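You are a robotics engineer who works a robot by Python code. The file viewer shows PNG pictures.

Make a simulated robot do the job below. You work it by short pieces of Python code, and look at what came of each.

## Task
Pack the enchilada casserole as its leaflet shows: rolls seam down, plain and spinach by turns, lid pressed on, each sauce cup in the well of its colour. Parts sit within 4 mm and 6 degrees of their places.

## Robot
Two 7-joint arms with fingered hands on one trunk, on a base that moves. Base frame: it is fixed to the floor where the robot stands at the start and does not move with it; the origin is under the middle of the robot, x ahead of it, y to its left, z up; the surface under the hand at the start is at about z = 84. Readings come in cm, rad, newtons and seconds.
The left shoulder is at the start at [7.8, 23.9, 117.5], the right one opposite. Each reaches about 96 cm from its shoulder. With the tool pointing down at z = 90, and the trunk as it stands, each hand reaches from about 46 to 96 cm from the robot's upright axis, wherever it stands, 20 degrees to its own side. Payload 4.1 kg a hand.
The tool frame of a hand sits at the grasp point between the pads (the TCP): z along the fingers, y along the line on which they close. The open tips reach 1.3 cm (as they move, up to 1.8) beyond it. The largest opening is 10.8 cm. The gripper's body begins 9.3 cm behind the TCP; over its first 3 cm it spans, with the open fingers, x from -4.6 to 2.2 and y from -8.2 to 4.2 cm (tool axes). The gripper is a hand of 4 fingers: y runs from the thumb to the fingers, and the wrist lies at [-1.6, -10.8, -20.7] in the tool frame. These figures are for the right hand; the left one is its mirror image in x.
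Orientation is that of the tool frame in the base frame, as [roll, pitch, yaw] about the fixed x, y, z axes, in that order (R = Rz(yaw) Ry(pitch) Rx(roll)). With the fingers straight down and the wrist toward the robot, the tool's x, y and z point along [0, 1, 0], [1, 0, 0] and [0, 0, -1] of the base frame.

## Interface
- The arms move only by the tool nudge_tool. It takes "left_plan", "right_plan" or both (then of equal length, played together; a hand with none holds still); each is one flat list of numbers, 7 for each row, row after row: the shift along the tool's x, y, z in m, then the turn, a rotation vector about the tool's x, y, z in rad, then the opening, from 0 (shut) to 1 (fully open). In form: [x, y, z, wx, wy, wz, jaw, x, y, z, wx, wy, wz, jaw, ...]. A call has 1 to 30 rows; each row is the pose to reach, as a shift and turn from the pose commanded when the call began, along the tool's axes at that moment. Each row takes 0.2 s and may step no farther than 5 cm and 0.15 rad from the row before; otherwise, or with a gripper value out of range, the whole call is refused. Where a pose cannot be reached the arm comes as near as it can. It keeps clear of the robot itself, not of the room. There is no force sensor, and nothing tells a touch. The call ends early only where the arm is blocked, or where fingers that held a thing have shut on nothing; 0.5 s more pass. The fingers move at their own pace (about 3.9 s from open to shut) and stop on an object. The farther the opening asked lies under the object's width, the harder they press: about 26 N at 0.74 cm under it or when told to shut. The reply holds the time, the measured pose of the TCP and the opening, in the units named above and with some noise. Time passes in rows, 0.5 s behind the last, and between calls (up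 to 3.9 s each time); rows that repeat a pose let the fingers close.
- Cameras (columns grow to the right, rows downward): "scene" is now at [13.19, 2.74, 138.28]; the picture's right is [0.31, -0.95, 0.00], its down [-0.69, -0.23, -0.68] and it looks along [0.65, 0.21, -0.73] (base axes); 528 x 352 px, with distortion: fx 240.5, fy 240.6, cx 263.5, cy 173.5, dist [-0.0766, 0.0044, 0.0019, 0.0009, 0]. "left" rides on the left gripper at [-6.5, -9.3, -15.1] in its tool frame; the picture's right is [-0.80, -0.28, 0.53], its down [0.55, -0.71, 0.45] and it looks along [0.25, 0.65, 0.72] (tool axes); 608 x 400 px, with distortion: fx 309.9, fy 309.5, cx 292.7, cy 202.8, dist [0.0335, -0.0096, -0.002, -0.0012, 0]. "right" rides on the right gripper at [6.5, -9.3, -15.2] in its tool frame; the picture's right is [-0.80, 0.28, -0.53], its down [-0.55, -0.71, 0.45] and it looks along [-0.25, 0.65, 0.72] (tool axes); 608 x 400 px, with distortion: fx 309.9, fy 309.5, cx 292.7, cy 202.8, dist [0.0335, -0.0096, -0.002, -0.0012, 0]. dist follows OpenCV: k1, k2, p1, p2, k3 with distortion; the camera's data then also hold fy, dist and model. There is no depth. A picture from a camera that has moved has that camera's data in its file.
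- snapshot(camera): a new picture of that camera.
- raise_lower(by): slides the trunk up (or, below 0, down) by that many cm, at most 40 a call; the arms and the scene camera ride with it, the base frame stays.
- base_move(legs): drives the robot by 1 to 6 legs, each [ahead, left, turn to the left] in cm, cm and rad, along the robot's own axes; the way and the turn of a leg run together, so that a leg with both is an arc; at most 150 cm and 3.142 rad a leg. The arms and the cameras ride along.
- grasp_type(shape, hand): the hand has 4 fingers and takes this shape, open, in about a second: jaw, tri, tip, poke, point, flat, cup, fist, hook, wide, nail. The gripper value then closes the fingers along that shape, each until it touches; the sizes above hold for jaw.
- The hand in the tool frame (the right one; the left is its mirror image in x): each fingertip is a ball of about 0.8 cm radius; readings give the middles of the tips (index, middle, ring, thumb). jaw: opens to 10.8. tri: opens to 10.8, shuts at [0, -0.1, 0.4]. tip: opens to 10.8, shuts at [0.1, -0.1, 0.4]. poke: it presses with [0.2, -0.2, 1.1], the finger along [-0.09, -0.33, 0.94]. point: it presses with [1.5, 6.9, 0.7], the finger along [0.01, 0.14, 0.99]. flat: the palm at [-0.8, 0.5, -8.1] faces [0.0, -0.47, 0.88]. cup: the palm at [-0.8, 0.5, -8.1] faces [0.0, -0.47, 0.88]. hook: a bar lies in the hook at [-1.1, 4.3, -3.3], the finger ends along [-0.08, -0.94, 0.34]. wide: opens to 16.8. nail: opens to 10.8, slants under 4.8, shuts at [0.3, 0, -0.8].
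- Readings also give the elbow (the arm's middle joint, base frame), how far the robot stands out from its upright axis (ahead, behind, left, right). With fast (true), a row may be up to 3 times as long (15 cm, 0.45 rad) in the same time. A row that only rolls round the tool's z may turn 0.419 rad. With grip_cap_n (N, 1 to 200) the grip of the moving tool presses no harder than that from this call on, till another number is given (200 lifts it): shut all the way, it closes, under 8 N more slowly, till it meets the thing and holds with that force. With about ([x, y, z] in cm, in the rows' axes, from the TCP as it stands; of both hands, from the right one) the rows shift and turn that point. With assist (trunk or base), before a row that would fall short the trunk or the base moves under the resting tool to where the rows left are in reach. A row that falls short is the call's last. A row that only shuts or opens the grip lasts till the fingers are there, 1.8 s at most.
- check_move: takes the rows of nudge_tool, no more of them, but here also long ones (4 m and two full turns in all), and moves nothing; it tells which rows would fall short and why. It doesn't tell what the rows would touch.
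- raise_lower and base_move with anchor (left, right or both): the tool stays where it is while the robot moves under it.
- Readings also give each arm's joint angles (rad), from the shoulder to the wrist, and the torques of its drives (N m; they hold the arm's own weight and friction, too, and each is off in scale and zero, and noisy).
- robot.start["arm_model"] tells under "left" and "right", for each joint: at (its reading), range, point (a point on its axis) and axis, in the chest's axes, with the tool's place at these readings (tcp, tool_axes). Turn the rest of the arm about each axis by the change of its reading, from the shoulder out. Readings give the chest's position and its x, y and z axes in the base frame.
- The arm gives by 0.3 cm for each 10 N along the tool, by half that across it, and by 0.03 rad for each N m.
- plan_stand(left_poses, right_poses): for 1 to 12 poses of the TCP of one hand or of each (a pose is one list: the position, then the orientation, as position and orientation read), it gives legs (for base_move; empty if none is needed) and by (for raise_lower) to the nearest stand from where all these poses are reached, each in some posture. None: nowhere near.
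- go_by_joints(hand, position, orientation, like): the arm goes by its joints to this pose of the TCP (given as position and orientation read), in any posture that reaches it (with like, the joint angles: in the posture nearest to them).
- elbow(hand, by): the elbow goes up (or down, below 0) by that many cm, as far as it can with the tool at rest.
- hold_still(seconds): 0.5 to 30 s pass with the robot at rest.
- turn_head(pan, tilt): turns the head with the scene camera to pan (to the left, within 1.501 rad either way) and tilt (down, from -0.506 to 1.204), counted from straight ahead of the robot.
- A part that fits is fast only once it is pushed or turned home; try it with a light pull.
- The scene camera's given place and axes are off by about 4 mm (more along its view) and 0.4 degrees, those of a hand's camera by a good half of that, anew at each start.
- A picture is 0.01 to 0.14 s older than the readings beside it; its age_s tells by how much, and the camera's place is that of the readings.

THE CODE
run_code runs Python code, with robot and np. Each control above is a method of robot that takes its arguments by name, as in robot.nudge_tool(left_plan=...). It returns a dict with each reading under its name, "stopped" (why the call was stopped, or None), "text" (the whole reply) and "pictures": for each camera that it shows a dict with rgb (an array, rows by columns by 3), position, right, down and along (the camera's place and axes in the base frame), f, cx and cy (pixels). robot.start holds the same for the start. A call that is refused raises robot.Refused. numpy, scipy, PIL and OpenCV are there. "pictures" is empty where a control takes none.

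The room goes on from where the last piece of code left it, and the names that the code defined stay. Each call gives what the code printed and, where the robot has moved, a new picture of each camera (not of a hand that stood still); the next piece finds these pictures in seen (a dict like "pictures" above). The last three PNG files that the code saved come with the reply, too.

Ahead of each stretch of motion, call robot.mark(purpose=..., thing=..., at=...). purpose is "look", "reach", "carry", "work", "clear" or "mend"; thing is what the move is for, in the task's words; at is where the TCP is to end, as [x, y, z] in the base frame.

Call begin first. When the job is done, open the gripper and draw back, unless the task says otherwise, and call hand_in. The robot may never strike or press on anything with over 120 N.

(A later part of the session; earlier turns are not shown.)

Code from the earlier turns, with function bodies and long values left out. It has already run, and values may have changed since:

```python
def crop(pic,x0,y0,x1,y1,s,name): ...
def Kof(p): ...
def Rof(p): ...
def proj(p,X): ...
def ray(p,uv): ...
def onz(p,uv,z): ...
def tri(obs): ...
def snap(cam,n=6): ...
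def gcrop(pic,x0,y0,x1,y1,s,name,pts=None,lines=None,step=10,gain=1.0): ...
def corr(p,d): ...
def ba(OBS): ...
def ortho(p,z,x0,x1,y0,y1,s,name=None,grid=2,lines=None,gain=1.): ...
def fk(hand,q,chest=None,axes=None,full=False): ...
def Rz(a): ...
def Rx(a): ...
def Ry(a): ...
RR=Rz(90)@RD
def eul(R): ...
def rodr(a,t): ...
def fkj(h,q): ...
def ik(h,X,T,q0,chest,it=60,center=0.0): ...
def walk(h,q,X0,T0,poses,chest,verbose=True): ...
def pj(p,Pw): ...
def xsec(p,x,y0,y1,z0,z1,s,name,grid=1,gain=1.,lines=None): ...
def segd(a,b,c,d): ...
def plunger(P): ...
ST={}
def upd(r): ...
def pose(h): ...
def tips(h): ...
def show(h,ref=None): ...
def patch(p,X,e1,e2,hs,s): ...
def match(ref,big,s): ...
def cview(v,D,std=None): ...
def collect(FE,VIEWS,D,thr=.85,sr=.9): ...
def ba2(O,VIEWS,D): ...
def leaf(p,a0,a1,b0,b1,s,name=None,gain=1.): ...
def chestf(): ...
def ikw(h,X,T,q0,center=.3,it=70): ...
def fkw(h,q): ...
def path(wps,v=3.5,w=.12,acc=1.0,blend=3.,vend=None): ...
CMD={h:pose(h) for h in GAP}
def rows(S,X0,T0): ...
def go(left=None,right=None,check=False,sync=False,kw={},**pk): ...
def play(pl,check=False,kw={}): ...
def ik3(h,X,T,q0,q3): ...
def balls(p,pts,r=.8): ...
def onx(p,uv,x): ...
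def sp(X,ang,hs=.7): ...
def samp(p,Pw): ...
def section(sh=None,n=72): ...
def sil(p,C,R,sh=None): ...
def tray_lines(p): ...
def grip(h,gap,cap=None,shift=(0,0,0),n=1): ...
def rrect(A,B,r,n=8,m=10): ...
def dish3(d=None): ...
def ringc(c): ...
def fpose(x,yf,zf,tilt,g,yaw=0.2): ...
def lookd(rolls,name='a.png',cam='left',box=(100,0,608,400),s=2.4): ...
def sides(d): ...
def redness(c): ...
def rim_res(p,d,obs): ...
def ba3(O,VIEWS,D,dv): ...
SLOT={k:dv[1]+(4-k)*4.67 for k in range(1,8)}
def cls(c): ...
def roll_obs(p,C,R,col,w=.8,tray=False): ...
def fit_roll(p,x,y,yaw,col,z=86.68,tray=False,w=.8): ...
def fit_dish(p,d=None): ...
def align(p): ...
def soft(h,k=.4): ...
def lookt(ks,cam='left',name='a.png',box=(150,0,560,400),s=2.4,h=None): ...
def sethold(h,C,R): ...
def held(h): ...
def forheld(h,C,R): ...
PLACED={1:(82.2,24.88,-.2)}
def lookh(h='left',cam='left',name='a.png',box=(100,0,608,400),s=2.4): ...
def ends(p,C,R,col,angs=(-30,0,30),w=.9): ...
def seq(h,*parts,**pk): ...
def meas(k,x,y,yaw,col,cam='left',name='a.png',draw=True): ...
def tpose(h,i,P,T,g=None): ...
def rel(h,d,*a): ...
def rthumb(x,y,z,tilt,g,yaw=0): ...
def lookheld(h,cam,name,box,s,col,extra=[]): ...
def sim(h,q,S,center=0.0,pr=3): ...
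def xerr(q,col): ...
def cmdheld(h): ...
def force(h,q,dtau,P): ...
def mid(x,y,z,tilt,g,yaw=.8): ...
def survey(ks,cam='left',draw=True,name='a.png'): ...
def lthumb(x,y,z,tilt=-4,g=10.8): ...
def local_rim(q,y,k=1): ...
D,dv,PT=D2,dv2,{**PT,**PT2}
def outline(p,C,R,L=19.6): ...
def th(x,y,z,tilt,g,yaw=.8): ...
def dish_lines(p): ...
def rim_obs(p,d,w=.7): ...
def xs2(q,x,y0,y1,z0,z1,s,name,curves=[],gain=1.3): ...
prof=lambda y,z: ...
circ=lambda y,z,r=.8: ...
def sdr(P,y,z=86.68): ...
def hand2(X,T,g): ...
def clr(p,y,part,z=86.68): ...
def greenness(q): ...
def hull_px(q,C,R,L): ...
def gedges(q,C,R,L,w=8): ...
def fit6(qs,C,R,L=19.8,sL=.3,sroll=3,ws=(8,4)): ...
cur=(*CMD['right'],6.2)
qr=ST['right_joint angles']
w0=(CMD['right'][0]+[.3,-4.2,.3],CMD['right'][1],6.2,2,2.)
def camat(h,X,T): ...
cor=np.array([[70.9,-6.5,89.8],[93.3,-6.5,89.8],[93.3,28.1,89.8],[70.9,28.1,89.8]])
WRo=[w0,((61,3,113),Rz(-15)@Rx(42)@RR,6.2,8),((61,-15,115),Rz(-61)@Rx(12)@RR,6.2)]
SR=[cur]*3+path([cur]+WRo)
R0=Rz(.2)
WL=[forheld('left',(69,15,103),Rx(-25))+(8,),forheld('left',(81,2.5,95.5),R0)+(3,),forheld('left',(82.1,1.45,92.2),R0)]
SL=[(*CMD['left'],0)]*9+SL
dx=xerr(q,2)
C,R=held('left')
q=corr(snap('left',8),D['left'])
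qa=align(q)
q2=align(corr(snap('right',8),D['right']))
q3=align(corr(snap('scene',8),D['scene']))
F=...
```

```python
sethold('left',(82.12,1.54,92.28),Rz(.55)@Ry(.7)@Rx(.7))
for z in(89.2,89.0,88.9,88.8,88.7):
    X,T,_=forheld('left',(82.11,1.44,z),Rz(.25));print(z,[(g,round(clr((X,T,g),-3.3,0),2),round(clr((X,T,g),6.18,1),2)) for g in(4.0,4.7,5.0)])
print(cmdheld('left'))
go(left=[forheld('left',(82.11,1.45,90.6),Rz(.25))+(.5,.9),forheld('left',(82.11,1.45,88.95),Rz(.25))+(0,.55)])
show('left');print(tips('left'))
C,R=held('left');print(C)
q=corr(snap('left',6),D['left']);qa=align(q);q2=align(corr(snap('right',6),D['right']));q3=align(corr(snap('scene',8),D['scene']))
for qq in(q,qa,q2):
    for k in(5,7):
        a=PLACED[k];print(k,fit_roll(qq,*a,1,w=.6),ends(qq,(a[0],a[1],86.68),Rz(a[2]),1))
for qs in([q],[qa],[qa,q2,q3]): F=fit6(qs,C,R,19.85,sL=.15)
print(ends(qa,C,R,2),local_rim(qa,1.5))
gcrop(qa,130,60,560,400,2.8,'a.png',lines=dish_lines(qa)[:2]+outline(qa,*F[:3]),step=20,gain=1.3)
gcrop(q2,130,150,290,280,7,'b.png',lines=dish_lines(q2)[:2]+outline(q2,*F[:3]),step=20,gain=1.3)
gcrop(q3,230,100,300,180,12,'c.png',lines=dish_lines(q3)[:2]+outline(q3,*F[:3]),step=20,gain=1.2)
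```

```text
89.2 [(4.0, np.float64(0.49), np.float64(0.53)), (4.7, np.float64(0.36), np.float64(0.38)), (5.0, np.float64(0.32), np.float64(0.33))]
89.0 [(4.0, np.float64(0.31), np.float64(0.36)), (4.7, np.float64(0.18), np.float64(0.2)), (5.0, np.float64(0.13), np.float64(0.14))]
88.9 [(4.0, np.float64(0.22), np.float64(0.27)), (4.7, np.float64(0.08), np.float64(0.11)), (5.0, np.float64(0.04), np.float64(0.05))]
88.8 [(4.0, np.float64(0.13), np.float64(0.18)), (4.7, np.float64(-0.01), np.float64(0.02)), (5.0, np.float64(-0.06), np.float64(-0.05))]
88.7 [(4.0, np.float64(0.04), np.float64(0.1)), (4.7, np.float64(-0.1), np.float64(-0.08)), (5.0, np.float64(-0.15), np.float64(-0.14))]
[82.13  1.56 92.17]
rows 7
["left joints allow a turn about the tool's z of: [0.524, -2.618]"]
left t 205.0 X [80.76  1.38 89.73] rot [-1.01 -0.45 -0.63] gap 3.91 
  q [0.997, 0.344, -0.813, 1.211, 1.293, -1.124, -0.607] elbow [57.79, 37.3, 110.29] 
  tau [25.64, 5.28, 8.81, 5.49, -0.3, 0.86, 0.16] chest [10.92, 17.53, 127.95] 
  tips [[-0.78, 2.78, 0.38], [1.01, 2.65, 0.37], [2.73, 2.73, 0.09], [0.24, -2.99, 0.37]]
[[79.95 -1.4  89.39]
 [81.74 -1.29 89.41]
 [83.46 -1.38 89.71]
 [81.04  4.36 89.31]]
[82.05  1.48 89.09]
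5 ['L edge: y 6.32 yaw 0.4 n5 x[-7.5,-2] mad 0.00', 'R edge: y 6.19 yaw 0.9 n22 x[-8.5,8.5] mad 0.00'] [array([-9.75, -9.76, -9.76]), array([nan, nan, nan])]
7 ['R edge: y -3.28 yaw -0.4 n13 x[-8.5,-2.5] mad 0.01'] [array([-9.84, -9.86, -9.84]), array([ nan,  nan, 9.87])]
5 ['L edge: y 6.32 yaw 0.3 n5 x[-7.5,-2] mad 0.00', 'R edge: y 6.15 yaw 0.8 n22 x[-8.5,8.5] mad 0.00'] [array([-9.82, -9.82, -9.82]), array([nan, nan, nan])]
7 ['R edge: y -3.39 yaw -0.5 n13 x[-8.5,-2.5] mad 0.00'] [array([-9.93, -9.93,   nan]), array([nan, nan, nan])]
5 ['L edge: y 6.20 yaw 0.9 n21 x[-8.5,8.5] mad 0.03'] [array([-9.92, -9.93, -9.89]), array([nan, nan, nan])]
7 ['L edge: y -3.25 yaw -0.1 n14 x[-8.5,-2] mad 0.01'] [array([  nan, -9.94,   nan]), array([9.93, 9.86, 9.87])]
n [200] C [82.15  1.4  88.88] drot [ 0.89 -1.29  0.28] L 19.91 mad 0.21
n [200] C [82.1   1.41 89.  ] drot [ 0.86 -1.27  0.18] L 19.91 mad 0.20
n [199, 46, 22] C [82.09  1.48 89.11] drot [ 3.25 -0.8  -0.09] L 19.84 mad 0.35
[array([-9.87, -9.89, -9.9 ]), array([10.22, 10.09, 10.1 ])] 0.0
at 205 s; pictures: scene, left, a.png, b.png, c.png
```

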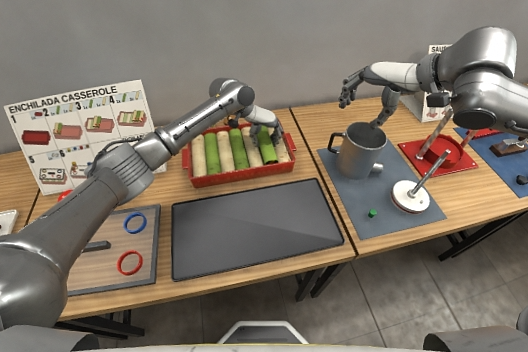

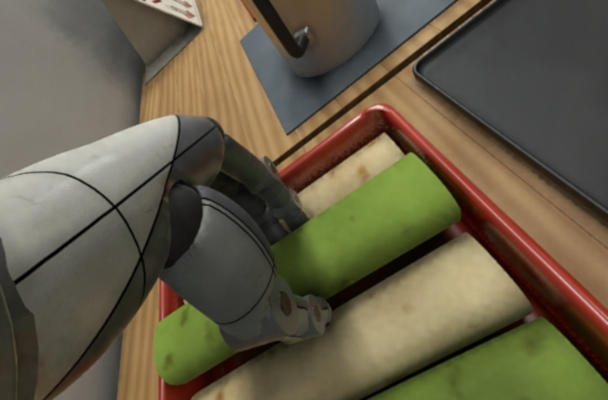

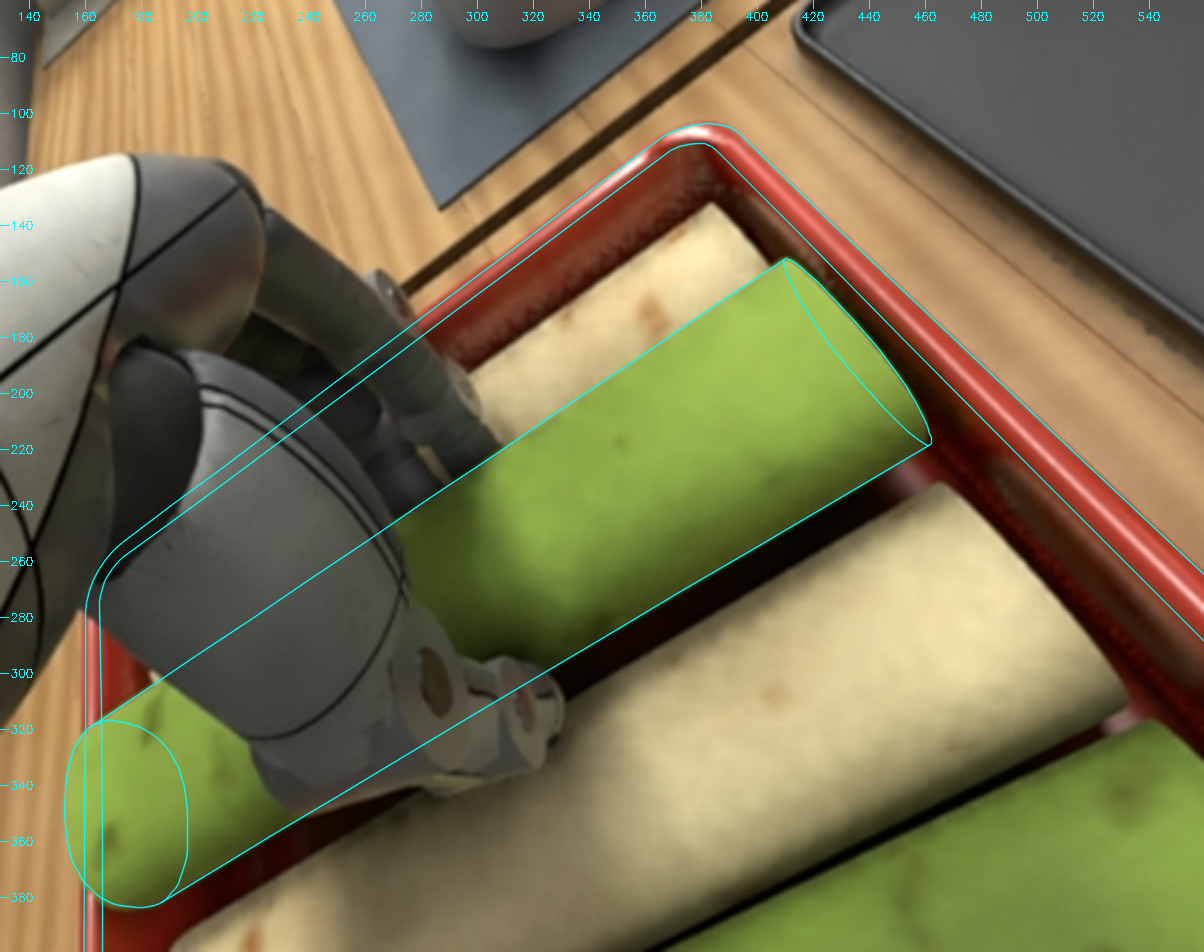

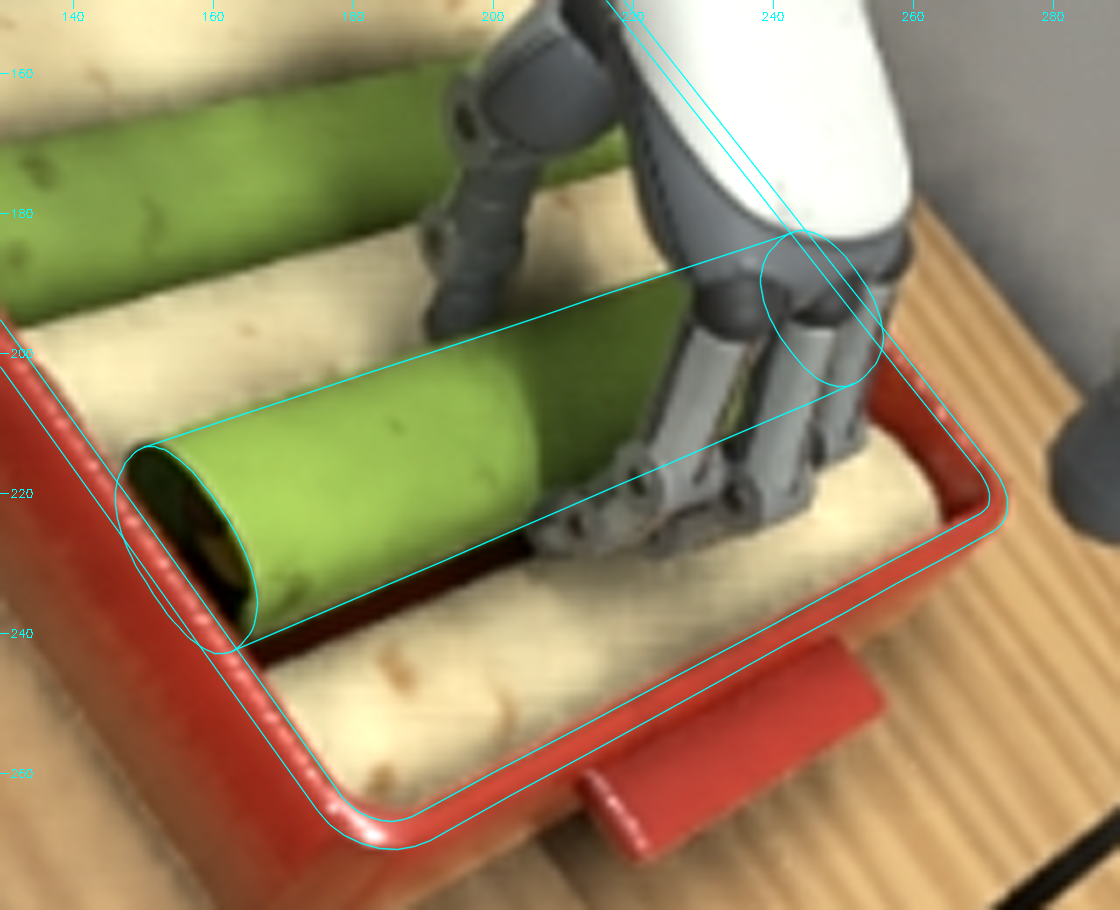

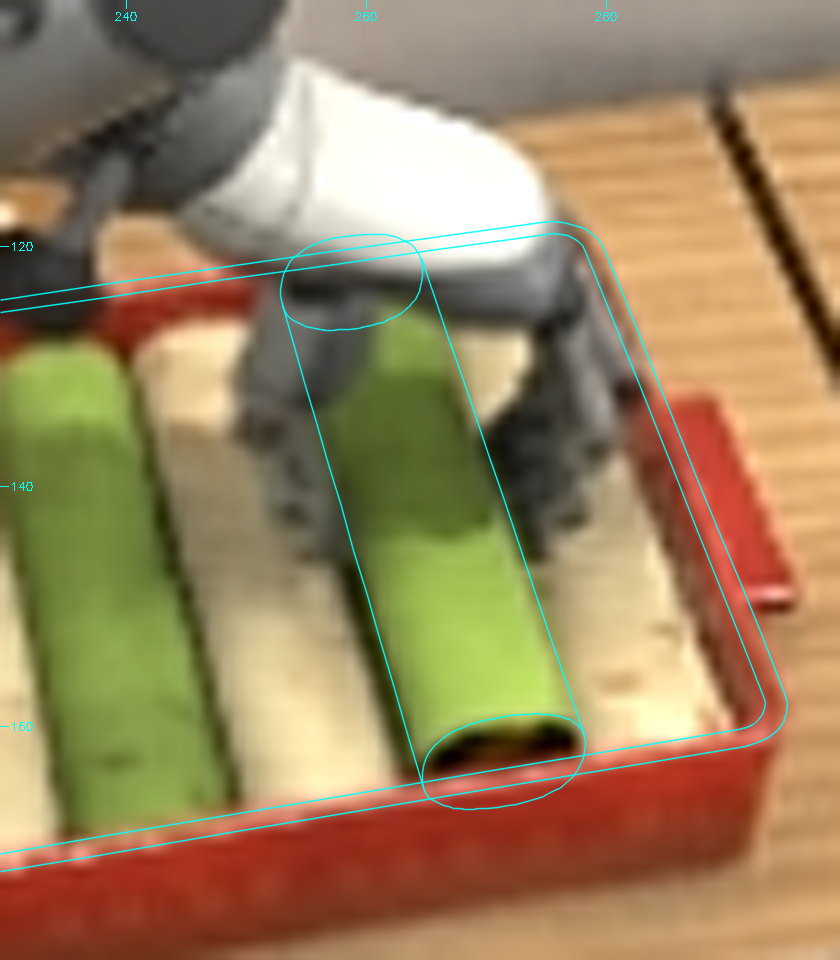

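```python
X,T=CMD['left']
play({'left':[(X+[0,0,-.17],T,0),(X+[0,0,-.17],T,0),(X+[0,0,-.17],T,5.0)]})
show('left');print(tips('left'))
PLACED[6]=(82.11,1.45,.25)
q=survey([5,6,7],'left',name='a.png');print(local_rim(q,1.5));F=fit6([q],(82.11,1.45,86.68),Rz(.25),19.9,sL=.1)
q2=survey([5,6,7],'right',name='b.png')
q3=survey([5,6,7],'scene',name='c.png')
```

```text
rows 3
["left joints allow a turn about the tool's z of: [0.524, -2.618]"]
left t 206.8 X [80.77  1.3  89.57] rot [-1.01 -0.45 -0.63] gap 4.99 
  q [1.0, 0.34, -0.813, 1.203, 1.293, -1.122, -0.611] elbow [57.48, 37.05, 110.49] 
  tau [23.5, 5.79, 7.34, 3.68, -0.59, 0.43, 0.04] chest [10.94, 17.51, 127.96] 
  tips [[-0.81, 3.17, 0.38], [0.99, 3.2, 0.4], [2.7, 3.32, -0.04], [0.33, -3.41, 0.25]]
[[79.93 -1.87 89.24]
 [81.73 -1.92 89.23]
 [83.43 -2.05 89.69]
 [81.14  4.7  89.26]]
rim obs [16 26  0 10]
5 slot 6.16 ['R edge: y 6.29 yaw 0.3 n22 x[-'] dx near [0.19 0.18 0.18] far [nan nan nan]
6 slot 1.49 ['L edge: y 1.38 yaw 0.3 n19 x[-', 'R edge: y 1.30 yaw 0.0 n20 x[-'] dx near [-0.41 -0.39 -0.39] far [-0.32 -0.43 -0.45]
7 slot -3.18 ['R edge: y -3.43 yaw 0.0 n13 x['] dx near [-0.05 -0.05 -0.05] far [  nan   nan -0.02]
0.0
n [122] C [81.75  1.25 86.59] drot [ 0.15  0.06 -0.22] L 19.90 mad 0.15
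rim obs [22  0 31  0]
5 slot 6.16 ['L edge: y 6.32 yaw 0.5 n19 x[-'] dx near [0.06 0.08 0.12] far [nan nan nan]
6 slot 1.49 ['R edge: y 1.39 yaw 0.1 n15 x[-'] dx near [ 0.05 -0.08   nan] far [nan nan nan]
7 slot -3.18 ['L edge: y -3.43 yaw -0.0 n14 x'] dx near [  nan -0.06  0.08] far [-0.   -0.07   nan]
rim obs [16  0  4  0]
5 slot 6.16 [] dx near [nan nan nan] far [-0.02   nan   nan]
6 slot 1.49 [] dx near [nan nan nan] far [nan nan nan]
7 slot -3.18 ['R edge: y -3.36 yaw 0.6 n20 x['] dx near [nan nan nan] far [nan nan nan]
at 207 s; pictures: scene, left, a.png, b.png, c.png
```

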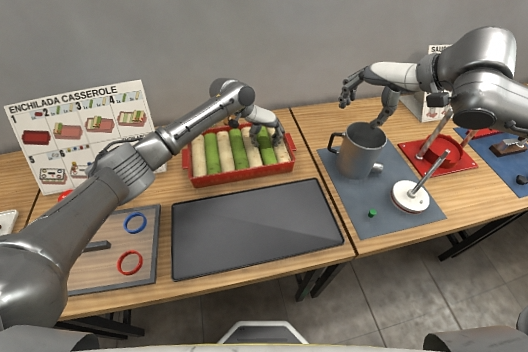

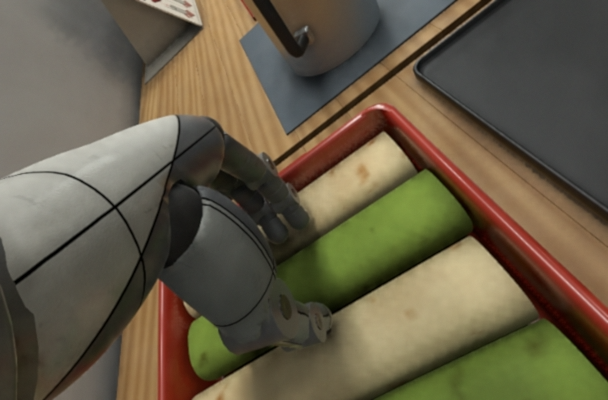

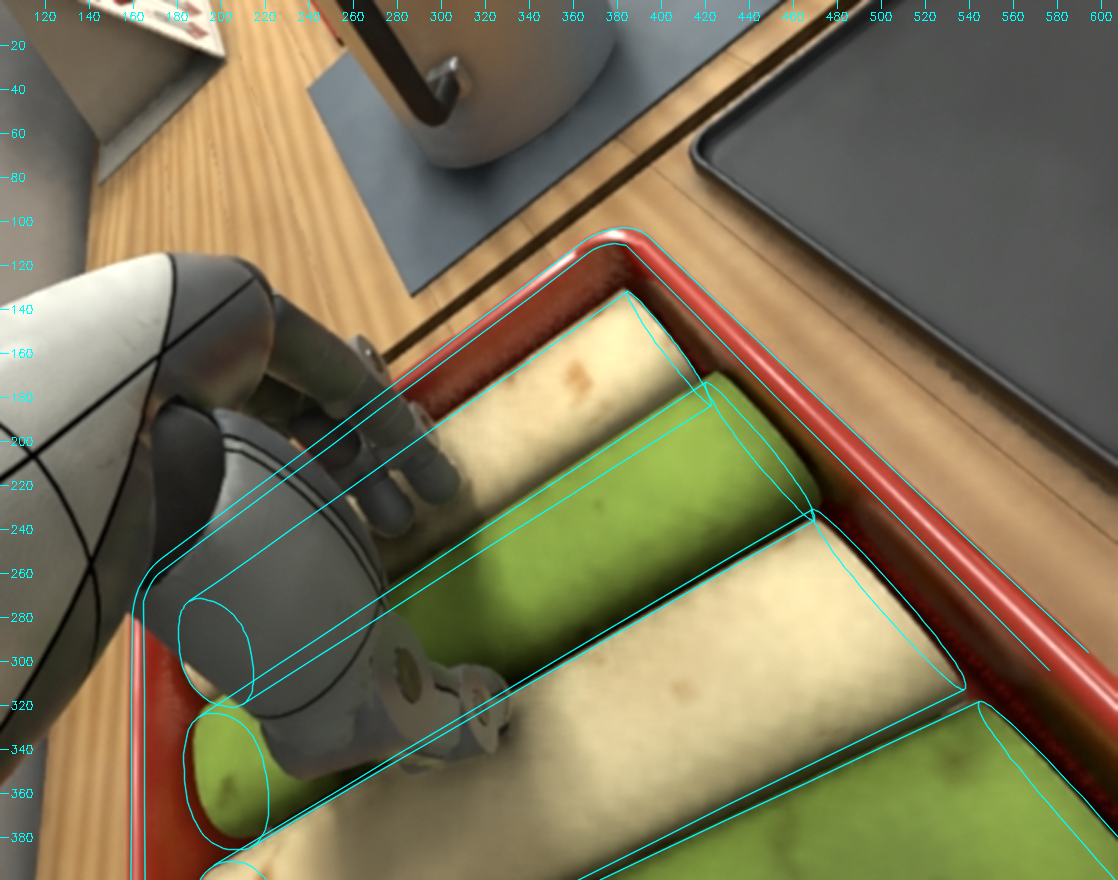

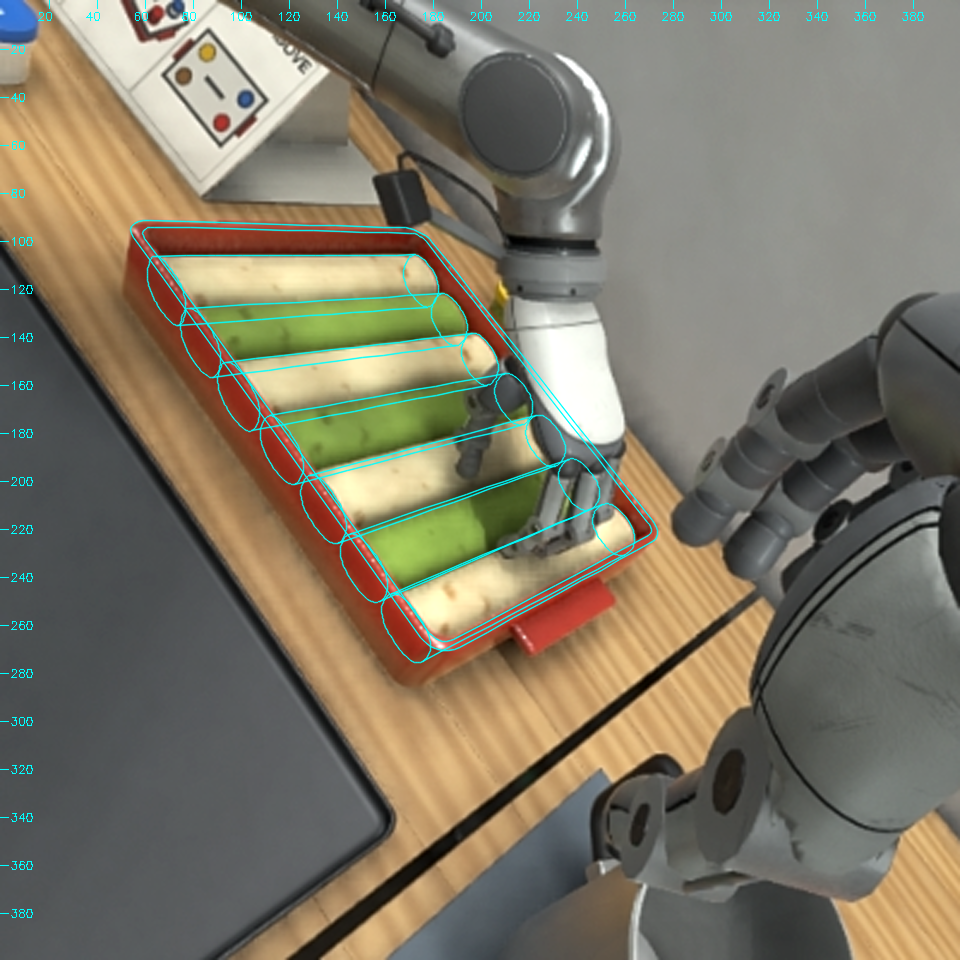

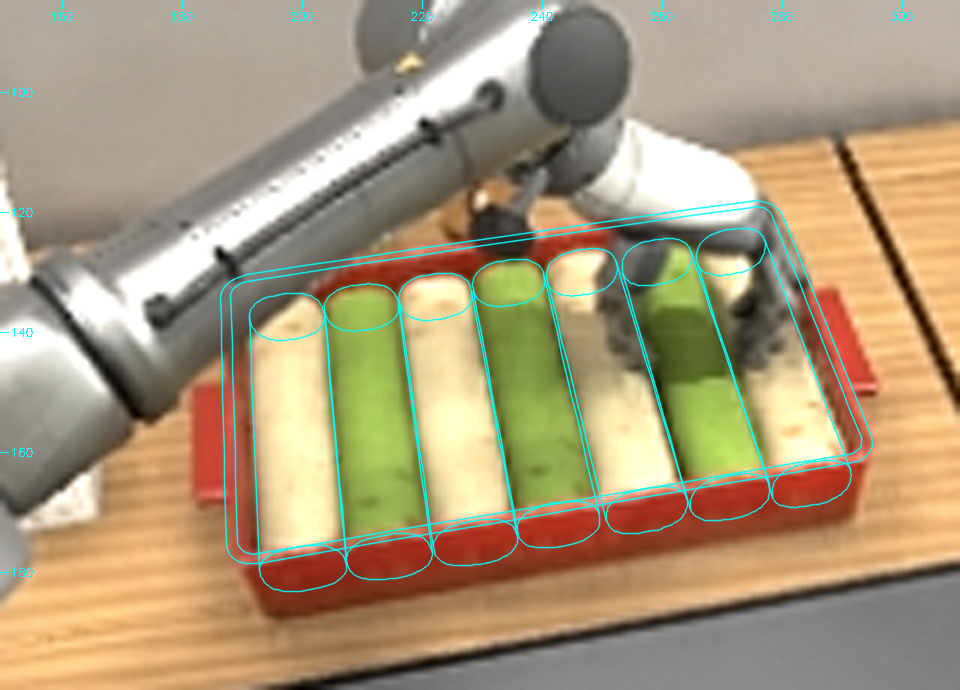

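```python
PLACED[5]=(82.25,6.3,.4);PLACED[6]=(81.72,1.33,.15);PLACED[7]=(82.08,-3.42,0)
from scipy.optimize import brentq
def zball(l,r=.8): return brentq(lambda z:sdr(np.array([[l,z]]),0,0)[0]-r,0.05,4)
for l in(1.5,2,2.1,2.2,2.3,2.4,2.5): print(l,round(zball(l),2),round(np.degrees(np.arctan((zball(l-.05)-zball(l+.05))/.1))))
p=mid(81.6,1.42,88.55,-1,3.05,.3);print(clr(p,-3.42,0),clr(p,6.3,1),clr(p,1.42,0),clr(p,1.42,1));print(hand2(*p))
tau0=np.array(ST['left_joint torques'])
def m6(name='a.png',ks=(5,6,7)):
    q=align(corr(snap('left',5),D['left']));print('rim',local_rim(q,1.5),np.bincount([k for k,_ in rim_obs(q,dv)],minlength=4))
    for k in ks:
        x,y,yaw=PLACED[k];xt=dv[0]-np.radians(dv[2])*(y-dv[1]);col=1 if k%2 else 2;e=ends(q,(xt,y,86.68),Rz(yaw),col)
        print(k,[s[:26] for s in fit_roll(q,xt,y,yaw,col,w=.6)],'dx near',e[0]+9.91,'far',e[1]-9.91)
    gcrop(q,130,60,580,400,2.6,name,lines=dish_lines(q)[:2]+sum([outline(q,(dv[0]-np.radians(dv[2])*(SLOT[k]-dv[1]),SLOT[k],86.68),Rz(dv[2]),19.85) for k in ks],[]),step=20,gain=1.3);return q
```

```text
1.5 2.44 22
2 2.18 33
2.1 2.11 36
2.2 2.04 39
2.3 1.95 42
2.4 1.85 46
2.5 1.74 49
0.05431359163622285 0.10061178956183436 -0.03969115353041952 0.006042807190929089
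[(array([[-0.91, 88.55],
       [-1.1 , 88.71],
       [-1.29, 88.86],
       [-1.49, 89.02],
       [-1.68, 89.17],
       [-1.87, 89.33],
       [-2.06, 89.49],
       [-2.26, 89.64],
       [-2.45, 89.8 ],
       [-2.57, 90.1 ],
       [-2.69, 90.4 ],
       [-2.81, 90.7 ],
       [-2.93, 90.99],
       [-3.05, 91.29],
       [-3.17, 91.59],
       [-3.29, 91.89],
       [-3.41, 92.19]]), array([0.8 , 0.81, 0.82, 0.83, 0.83, 0.84, 0.85, 0.86, 0.87, 0.88, 0.88, 0.89, 0.9 , 0.9 , 0.91, 0.91, 0.92])), (array([[ 3.79, 88.57],
       [ 3.96, 88.82],
       [ 4.12, 89.07],
       [ 4.28, 89.33],
       [ 4.44, 89.58],
       [ 4.61, 89.83],
       [ 4.77, 90.09],
       [ 4.93, 90.34],
       [ 5.1 , 90.59],
       [ 5.21, 91.06],
       [ 5.32, 91.53],
       [ 5.44, 92.  ],
       [ 5.55, 92.46],
       [ 5.67, 92.93],
       [ 5.78, 93.4 ],
       [ 5.9 , 93.86],
       [ 6.01, 94.33]]), array([0.8 , 0.82, 0.84, 0.86, 0.88, 0.89, 0.91, 0.93, 0.95, 0.98, 1.01, 1.04, 1.07, 1.11, 1.14, 1.17, 1.2 ]))]
at 207 s; pictures: none, as the robot has not moved
```

```python
robot.mark(purpose='mend',thing='sixth roll, slide it 4 mm lengthwise to the middle',at=[81.6,1.42,88.6])
X,T=CMD['left'];print(X)
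S=seq('left',[mid(81.2,1.40,89.25,-.7,2.75,.2)],('g',2.75,1),[mid(81.3,1.40,88.2,-.7,2.75,.2)+(0,.35)])
play({'left':S});show('left');print(tips('left'))
print(force('left',ST['left_joint angles'],np.array(ST['left_joint torques'])-tau0,pose('left')[0]))
q=m6()
```

```text
[80.82  1.35 89.43]
rows 10
["left joints allow a turn about the tool's z of: [0.524, -2.618]"]
left t 209.3 X [81.03  1.29 88.96] rot [-1.01  0.17  0.23] gap 2.89 
  q [0.998, 0.33, -0.813, 1.175, 1.293, -1.112, -0.613] elbow [57.63, 36.64, 110.24] 
  tau [20.55, 6.11, 5.9, 2.68, -0.67, -0.07, 0.03] chest [10.91, 17.6, 127.95] 
  tips [[-0.89, 2.02, 0.4], [1.01, 2.17, 0.42], [2.69, 2.23, 0.01], [0.11, -2.18, 0.31]]
[[80.15 -0.74 88.6 ]
 [82.05 -0.88 88.58]
 [83.73 -0.93 88.98]
 [81.13  3.46 88.61]]
[-0.39  0.73 -4.01]
rim -0.0 [13 26  0  0]
5 ['R edge: y 6.27 yaw 0.2 n25'] dx near [0.18 0.18 0.18] far [nan nan nan]
6 ['L edge: y 1.35 yaw 0.2 n24', 'R edge: y 1.28 yaw -0.2 n1'] dx near [-0.39 -0.39 -0.39] far [  nan -0.42 -0.41]
7 ['R edge: y -3.43 yaw 0.0 n1'] dx near [-0.05 -0.05 -0.06] far [  nan   nan -0.01]
at 209 s; pictures: scene, left, a.png
```

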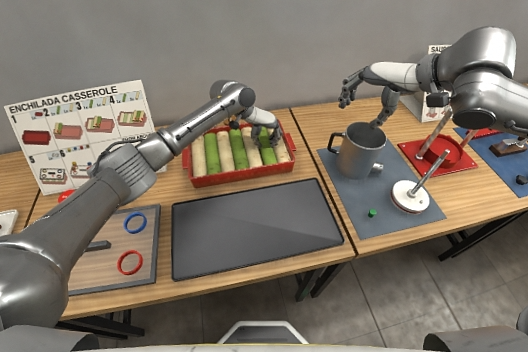

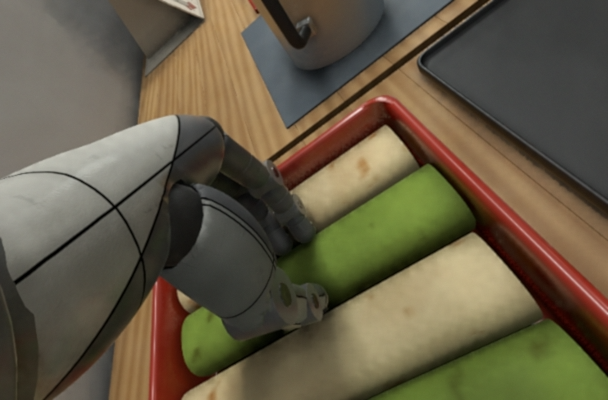

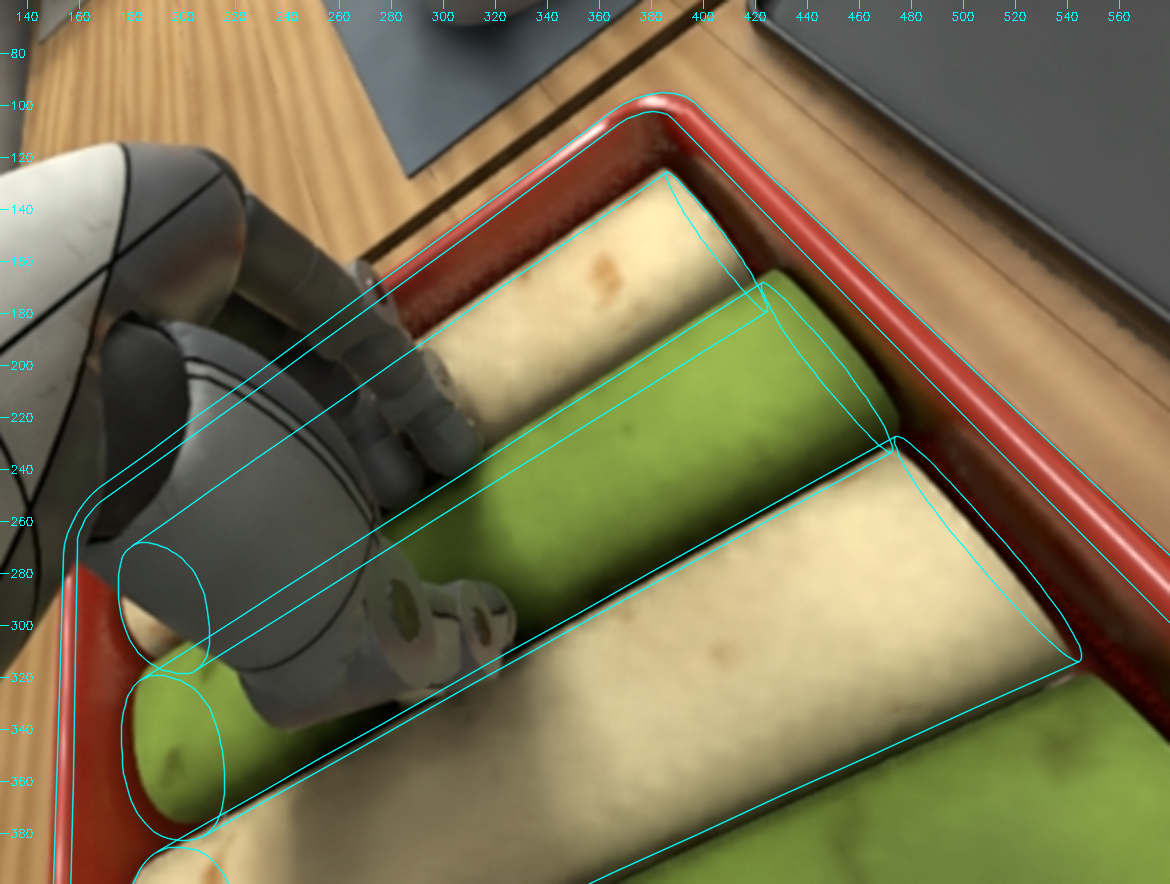

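```python
go(left=[mid(81.3,1.44,87.85,-.7,2.75,.2)+(.05,.25),mid(81.95,1.48,87.85,-.7,2.75,.2)+(0,.2)])
print(pose('left')[0],tips('left'),force('left',ST['left_joint angles'],np.array(ST['left_joint torques'])-tau0,pose('left')[0]))
q=m6()
```

```text
rows 5
["left joints allow a turn about the tool's z of: [0.349, -2.618]"]
[81.57  1.29 88.84] [[80.69 -0.89 88.45]
 [82.61 -0.87 88.4 ]
 [84.27 -0.93 88.87]
 [81.61  3.58 88.44]] [ 1.86 -0.09 -7.52]
rim -0.0 [15 24  0  0]
5 ['L edge: y 6.27 yaw 0.3 n5 ', 'R edge: y 6.21 yaw 0.3 n28'] dx near [0.18 0.19 0.19] far [nan nan nan]
6 ['L edge: y 1.28 yaw 0.3 n27', 'R edge: y 1.39 yaw -0.2 n1'] dx near [0.14 0.12 0.11] far [ nan 0.09 0.12]
7 ['R edge: y -3.53 yaw -0.0 n'] dx near [-0.06 -0.05 -0.04] far [nan nan nan]
at 211 s; pictures: scene, left, a.png
```

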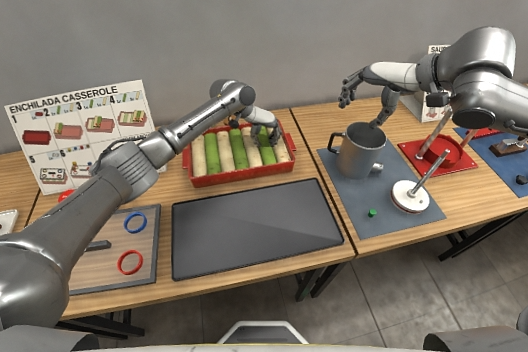

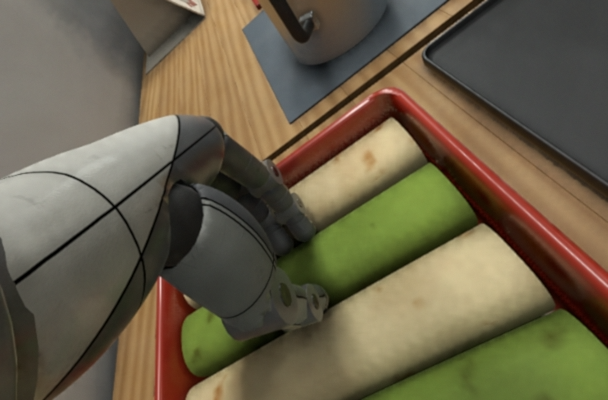

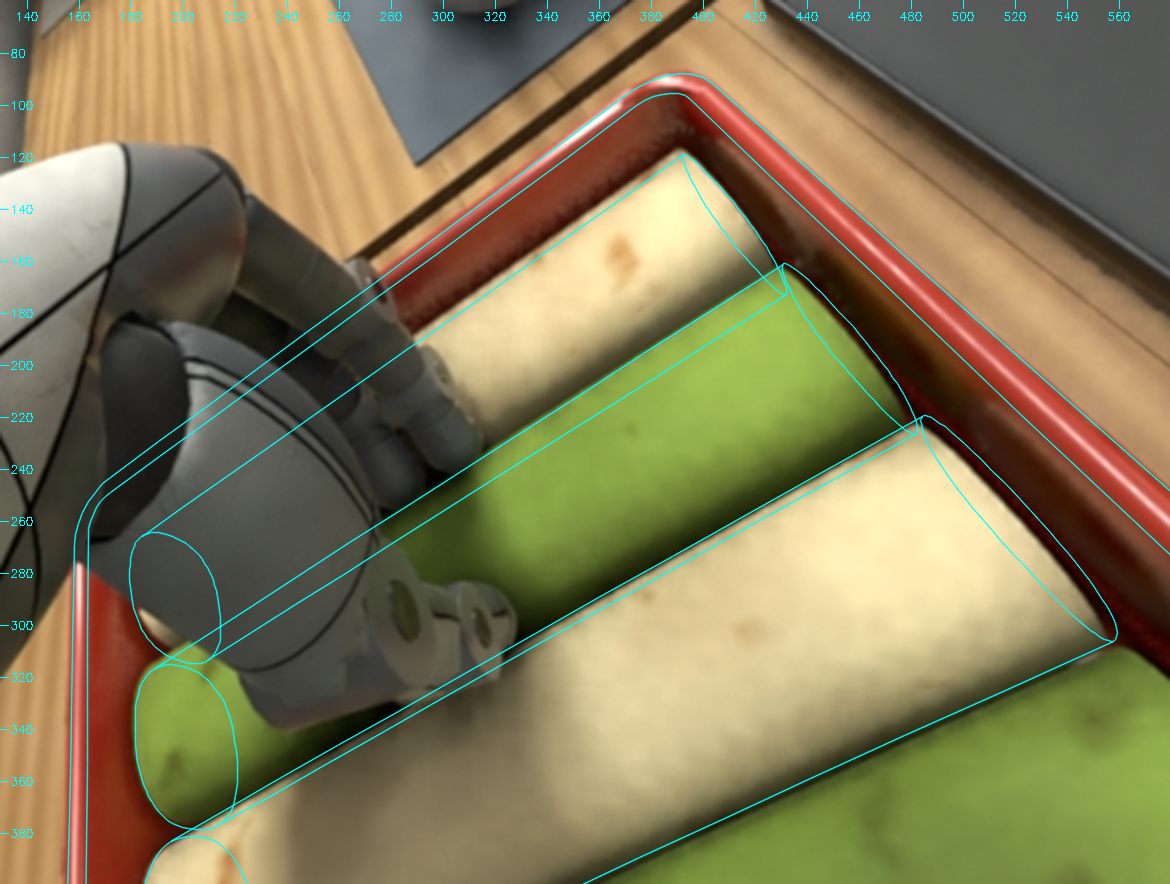

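```python
PLACED[6]=(82.22,1.40,.1)
robot.mark(purpose='mend',thing='seventh roll, ease it 2 mm away from the wall',at=[81.7,-9.2,90.3])
go(left=[mid(81.8,1.46,89.2,-.7,2.75,.2)+(.3,.6),th(81.85,3.3,90.8,-2,3.4,.2)+(.8,1.2),th(81.95,-4.7,90.9,-14,6.5,.2)+(.6,2.5),th(81.95,-4.72,89.5,-14,6.5,.2)+(0,.6)])
show('left');print(tips('left'));tau0=np.array(ST['left_joint torques'])
q=m6();q2=survey([5,6,7],'right',name='b.png');q3=survey([5,6,7],'scene',name='c.png')
```

```text
rows 16
["left joints allow a turn about the tool's z of: [0.175, -2.094]"]
left t 214.2 X [81.69 -8.71 90.88] rot [-14.13  -0.03   0.23] gap 6.37 
  q [1.063, 0.154, -0.709, 0.934, 1.389, -0.963, -0.796] elbow [56.89, 29.72, 111.18] 
  tau [25.85, 4.03, 6.56, 6.07, -0.1, 0.83, 0.21] chest [10.93, 17.54, 127.86] 
  tips [[-0.87, 4.02, 0.35], [1.01, 3.94, 0.4], [2.68, 4.01, 0.01], [0.39, -4.01, 0.26]]
[[ 80.84 -12.7   91.52]
 [ 82.72 -12.62  91.45]
 [ 84.39 -12.59  91.85]
 [ 82.06  -4.88  89.65]]
rim nan [ 0  0  0 12]
5 [] dx near [nan nan nan] far [nan nan nan]
6 ['R edge: y 1.43 yaw -0.2 n6'] dx near [nan nan nan] far [nan nan nan]
7 ['R edge: y -3.47 yaw 0.1 n2'] dx near [-0.21 -0.2  -0.2 ] far [nan nan nan]
rim obs [23  0 35  0]
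5 slot 6.16 ['L edge: y 6.35 yaw 0.4 n31 x[-'] dx near [0.05 0.07 0.07] far [0.1  0.07  nan]
6 slot 1.49 ['R edge: y 1.44 yaw 0.3 n21 x[-'] dx near [nan nan nan] far [nan nan nan]
7 slot -3.18 ['L edge: y -3.38 yaw 0.1 n19 x['] dx near [  nan -0.08  0.06] far [-0.17 -0.14 -0.09]
rim obs [19  0  0  0]
5 slot 6.16 ['R edge: y 6.21 yaw 0.5 n10 x[-'] dx near [nan nan nan] far [nan nan nan]
6 slot 1.49 ['L edge: y 1.61 yaw 0.4 n10 x[-'] dx near [nan nan nan] far [nan nan nan]
7 slot -3.18 ['R edge: y -3.30 yaw 0.7 n13 x['] dx near [nan nan nan] far [  nan -0.33   nan]
at 214 s; pictures: scene, left, a.png, b.png, c.png
```

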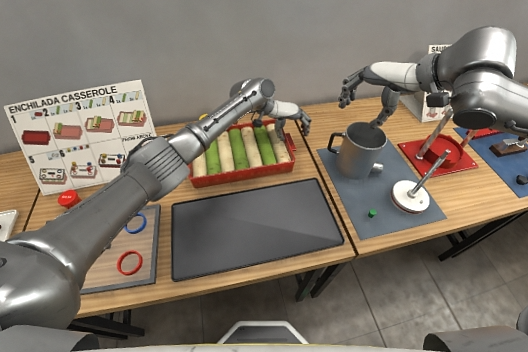

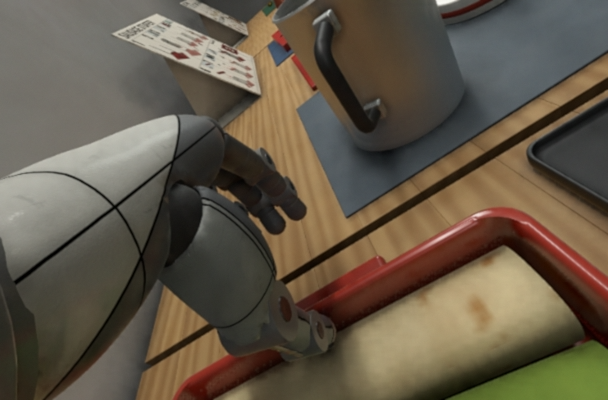

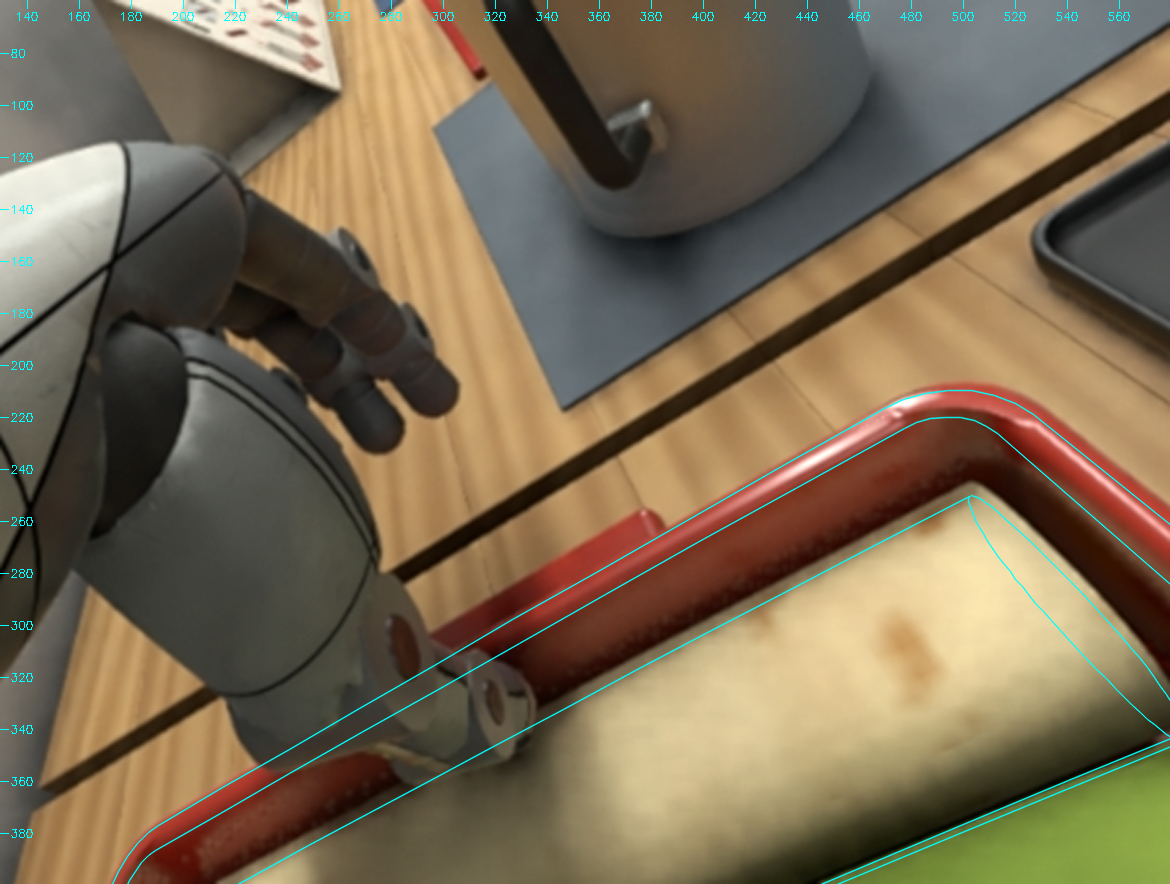

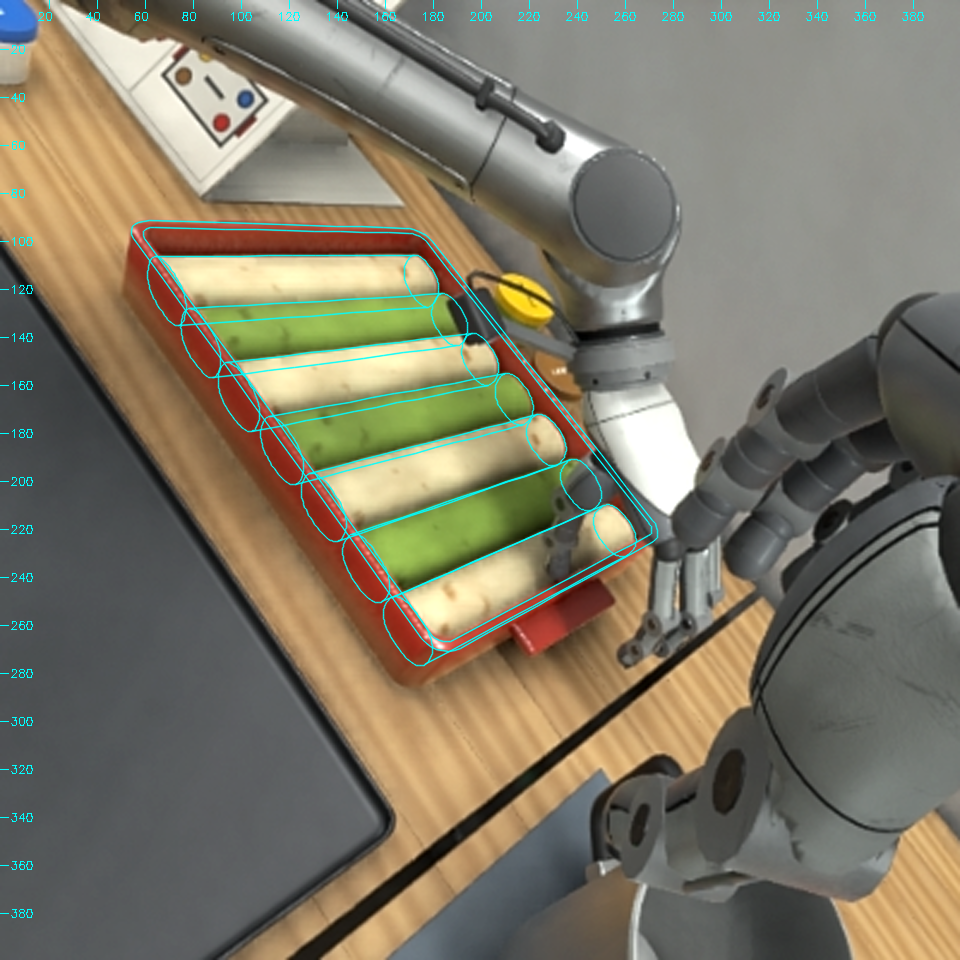

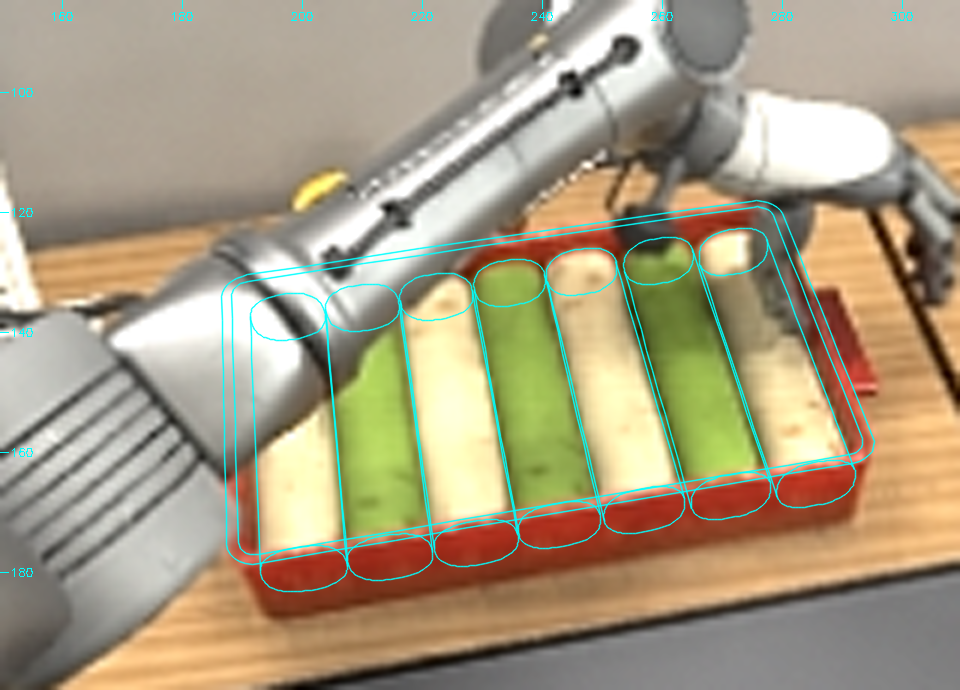

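```python
ref7=q
go(left=[th(81.97,-4.72,88.95,-14,6.5,.2)+(.1,.35),th(81.97,-4.62,88.5,-14,6.5,.2)+(.1,.25),th(81.97,-4.4,88.45,-14,6.5,.2)+(0,.2)])
print(tips('left')[3],force('left',ST['left_joint angles'],np.array(ST['left_joint torques'])-tau0,tips('left')[3]))
q=m6();q2=survey([5,6,7],'right',name='b.png')
```

```text
rows 5
["left joints allow a turn about the tool's z of: [0.175, -2.094]"]
[81.9  -5.   89.45] [ -0.09   1.85 -11.21]
rim nan [ 0  5  0 13]
5 [] dx near [nan nan nan] far [nan nan nan]
6 ['R edge: y 1.41 yaw -0.2 n7'] dx near [nan nan nan] far [nan nan nan]
7 ['L edge: y -3.33 yaw 0.1 n5', 'R edge: y -3.44 yaw 0.1 n2'] dx near [-0.03 -0.03 -0.03] far [nan nan nan]
rim obs [18  0 31  0]
5 slot 6.16 ['L edge: y 6.33 yaw 0.6 n28 x[-'] dx near [0.03 0.03 0.05] far [0.12 0.06 0.18]
6 slot 1.49 ['R edge: y 1.44 yaw 0.3 n18 x[-'] dx near [-0. nan nan] far [nan nan nan]
7 slot -3.18 ['L edge: y -3.34 yaw 0.3 n20 x['] dx near [  nan -0.11  0.04] far [-0.6  -0.59 -0.1 ]
at 216 s; pictures: scene, left, a.png, b.png
```

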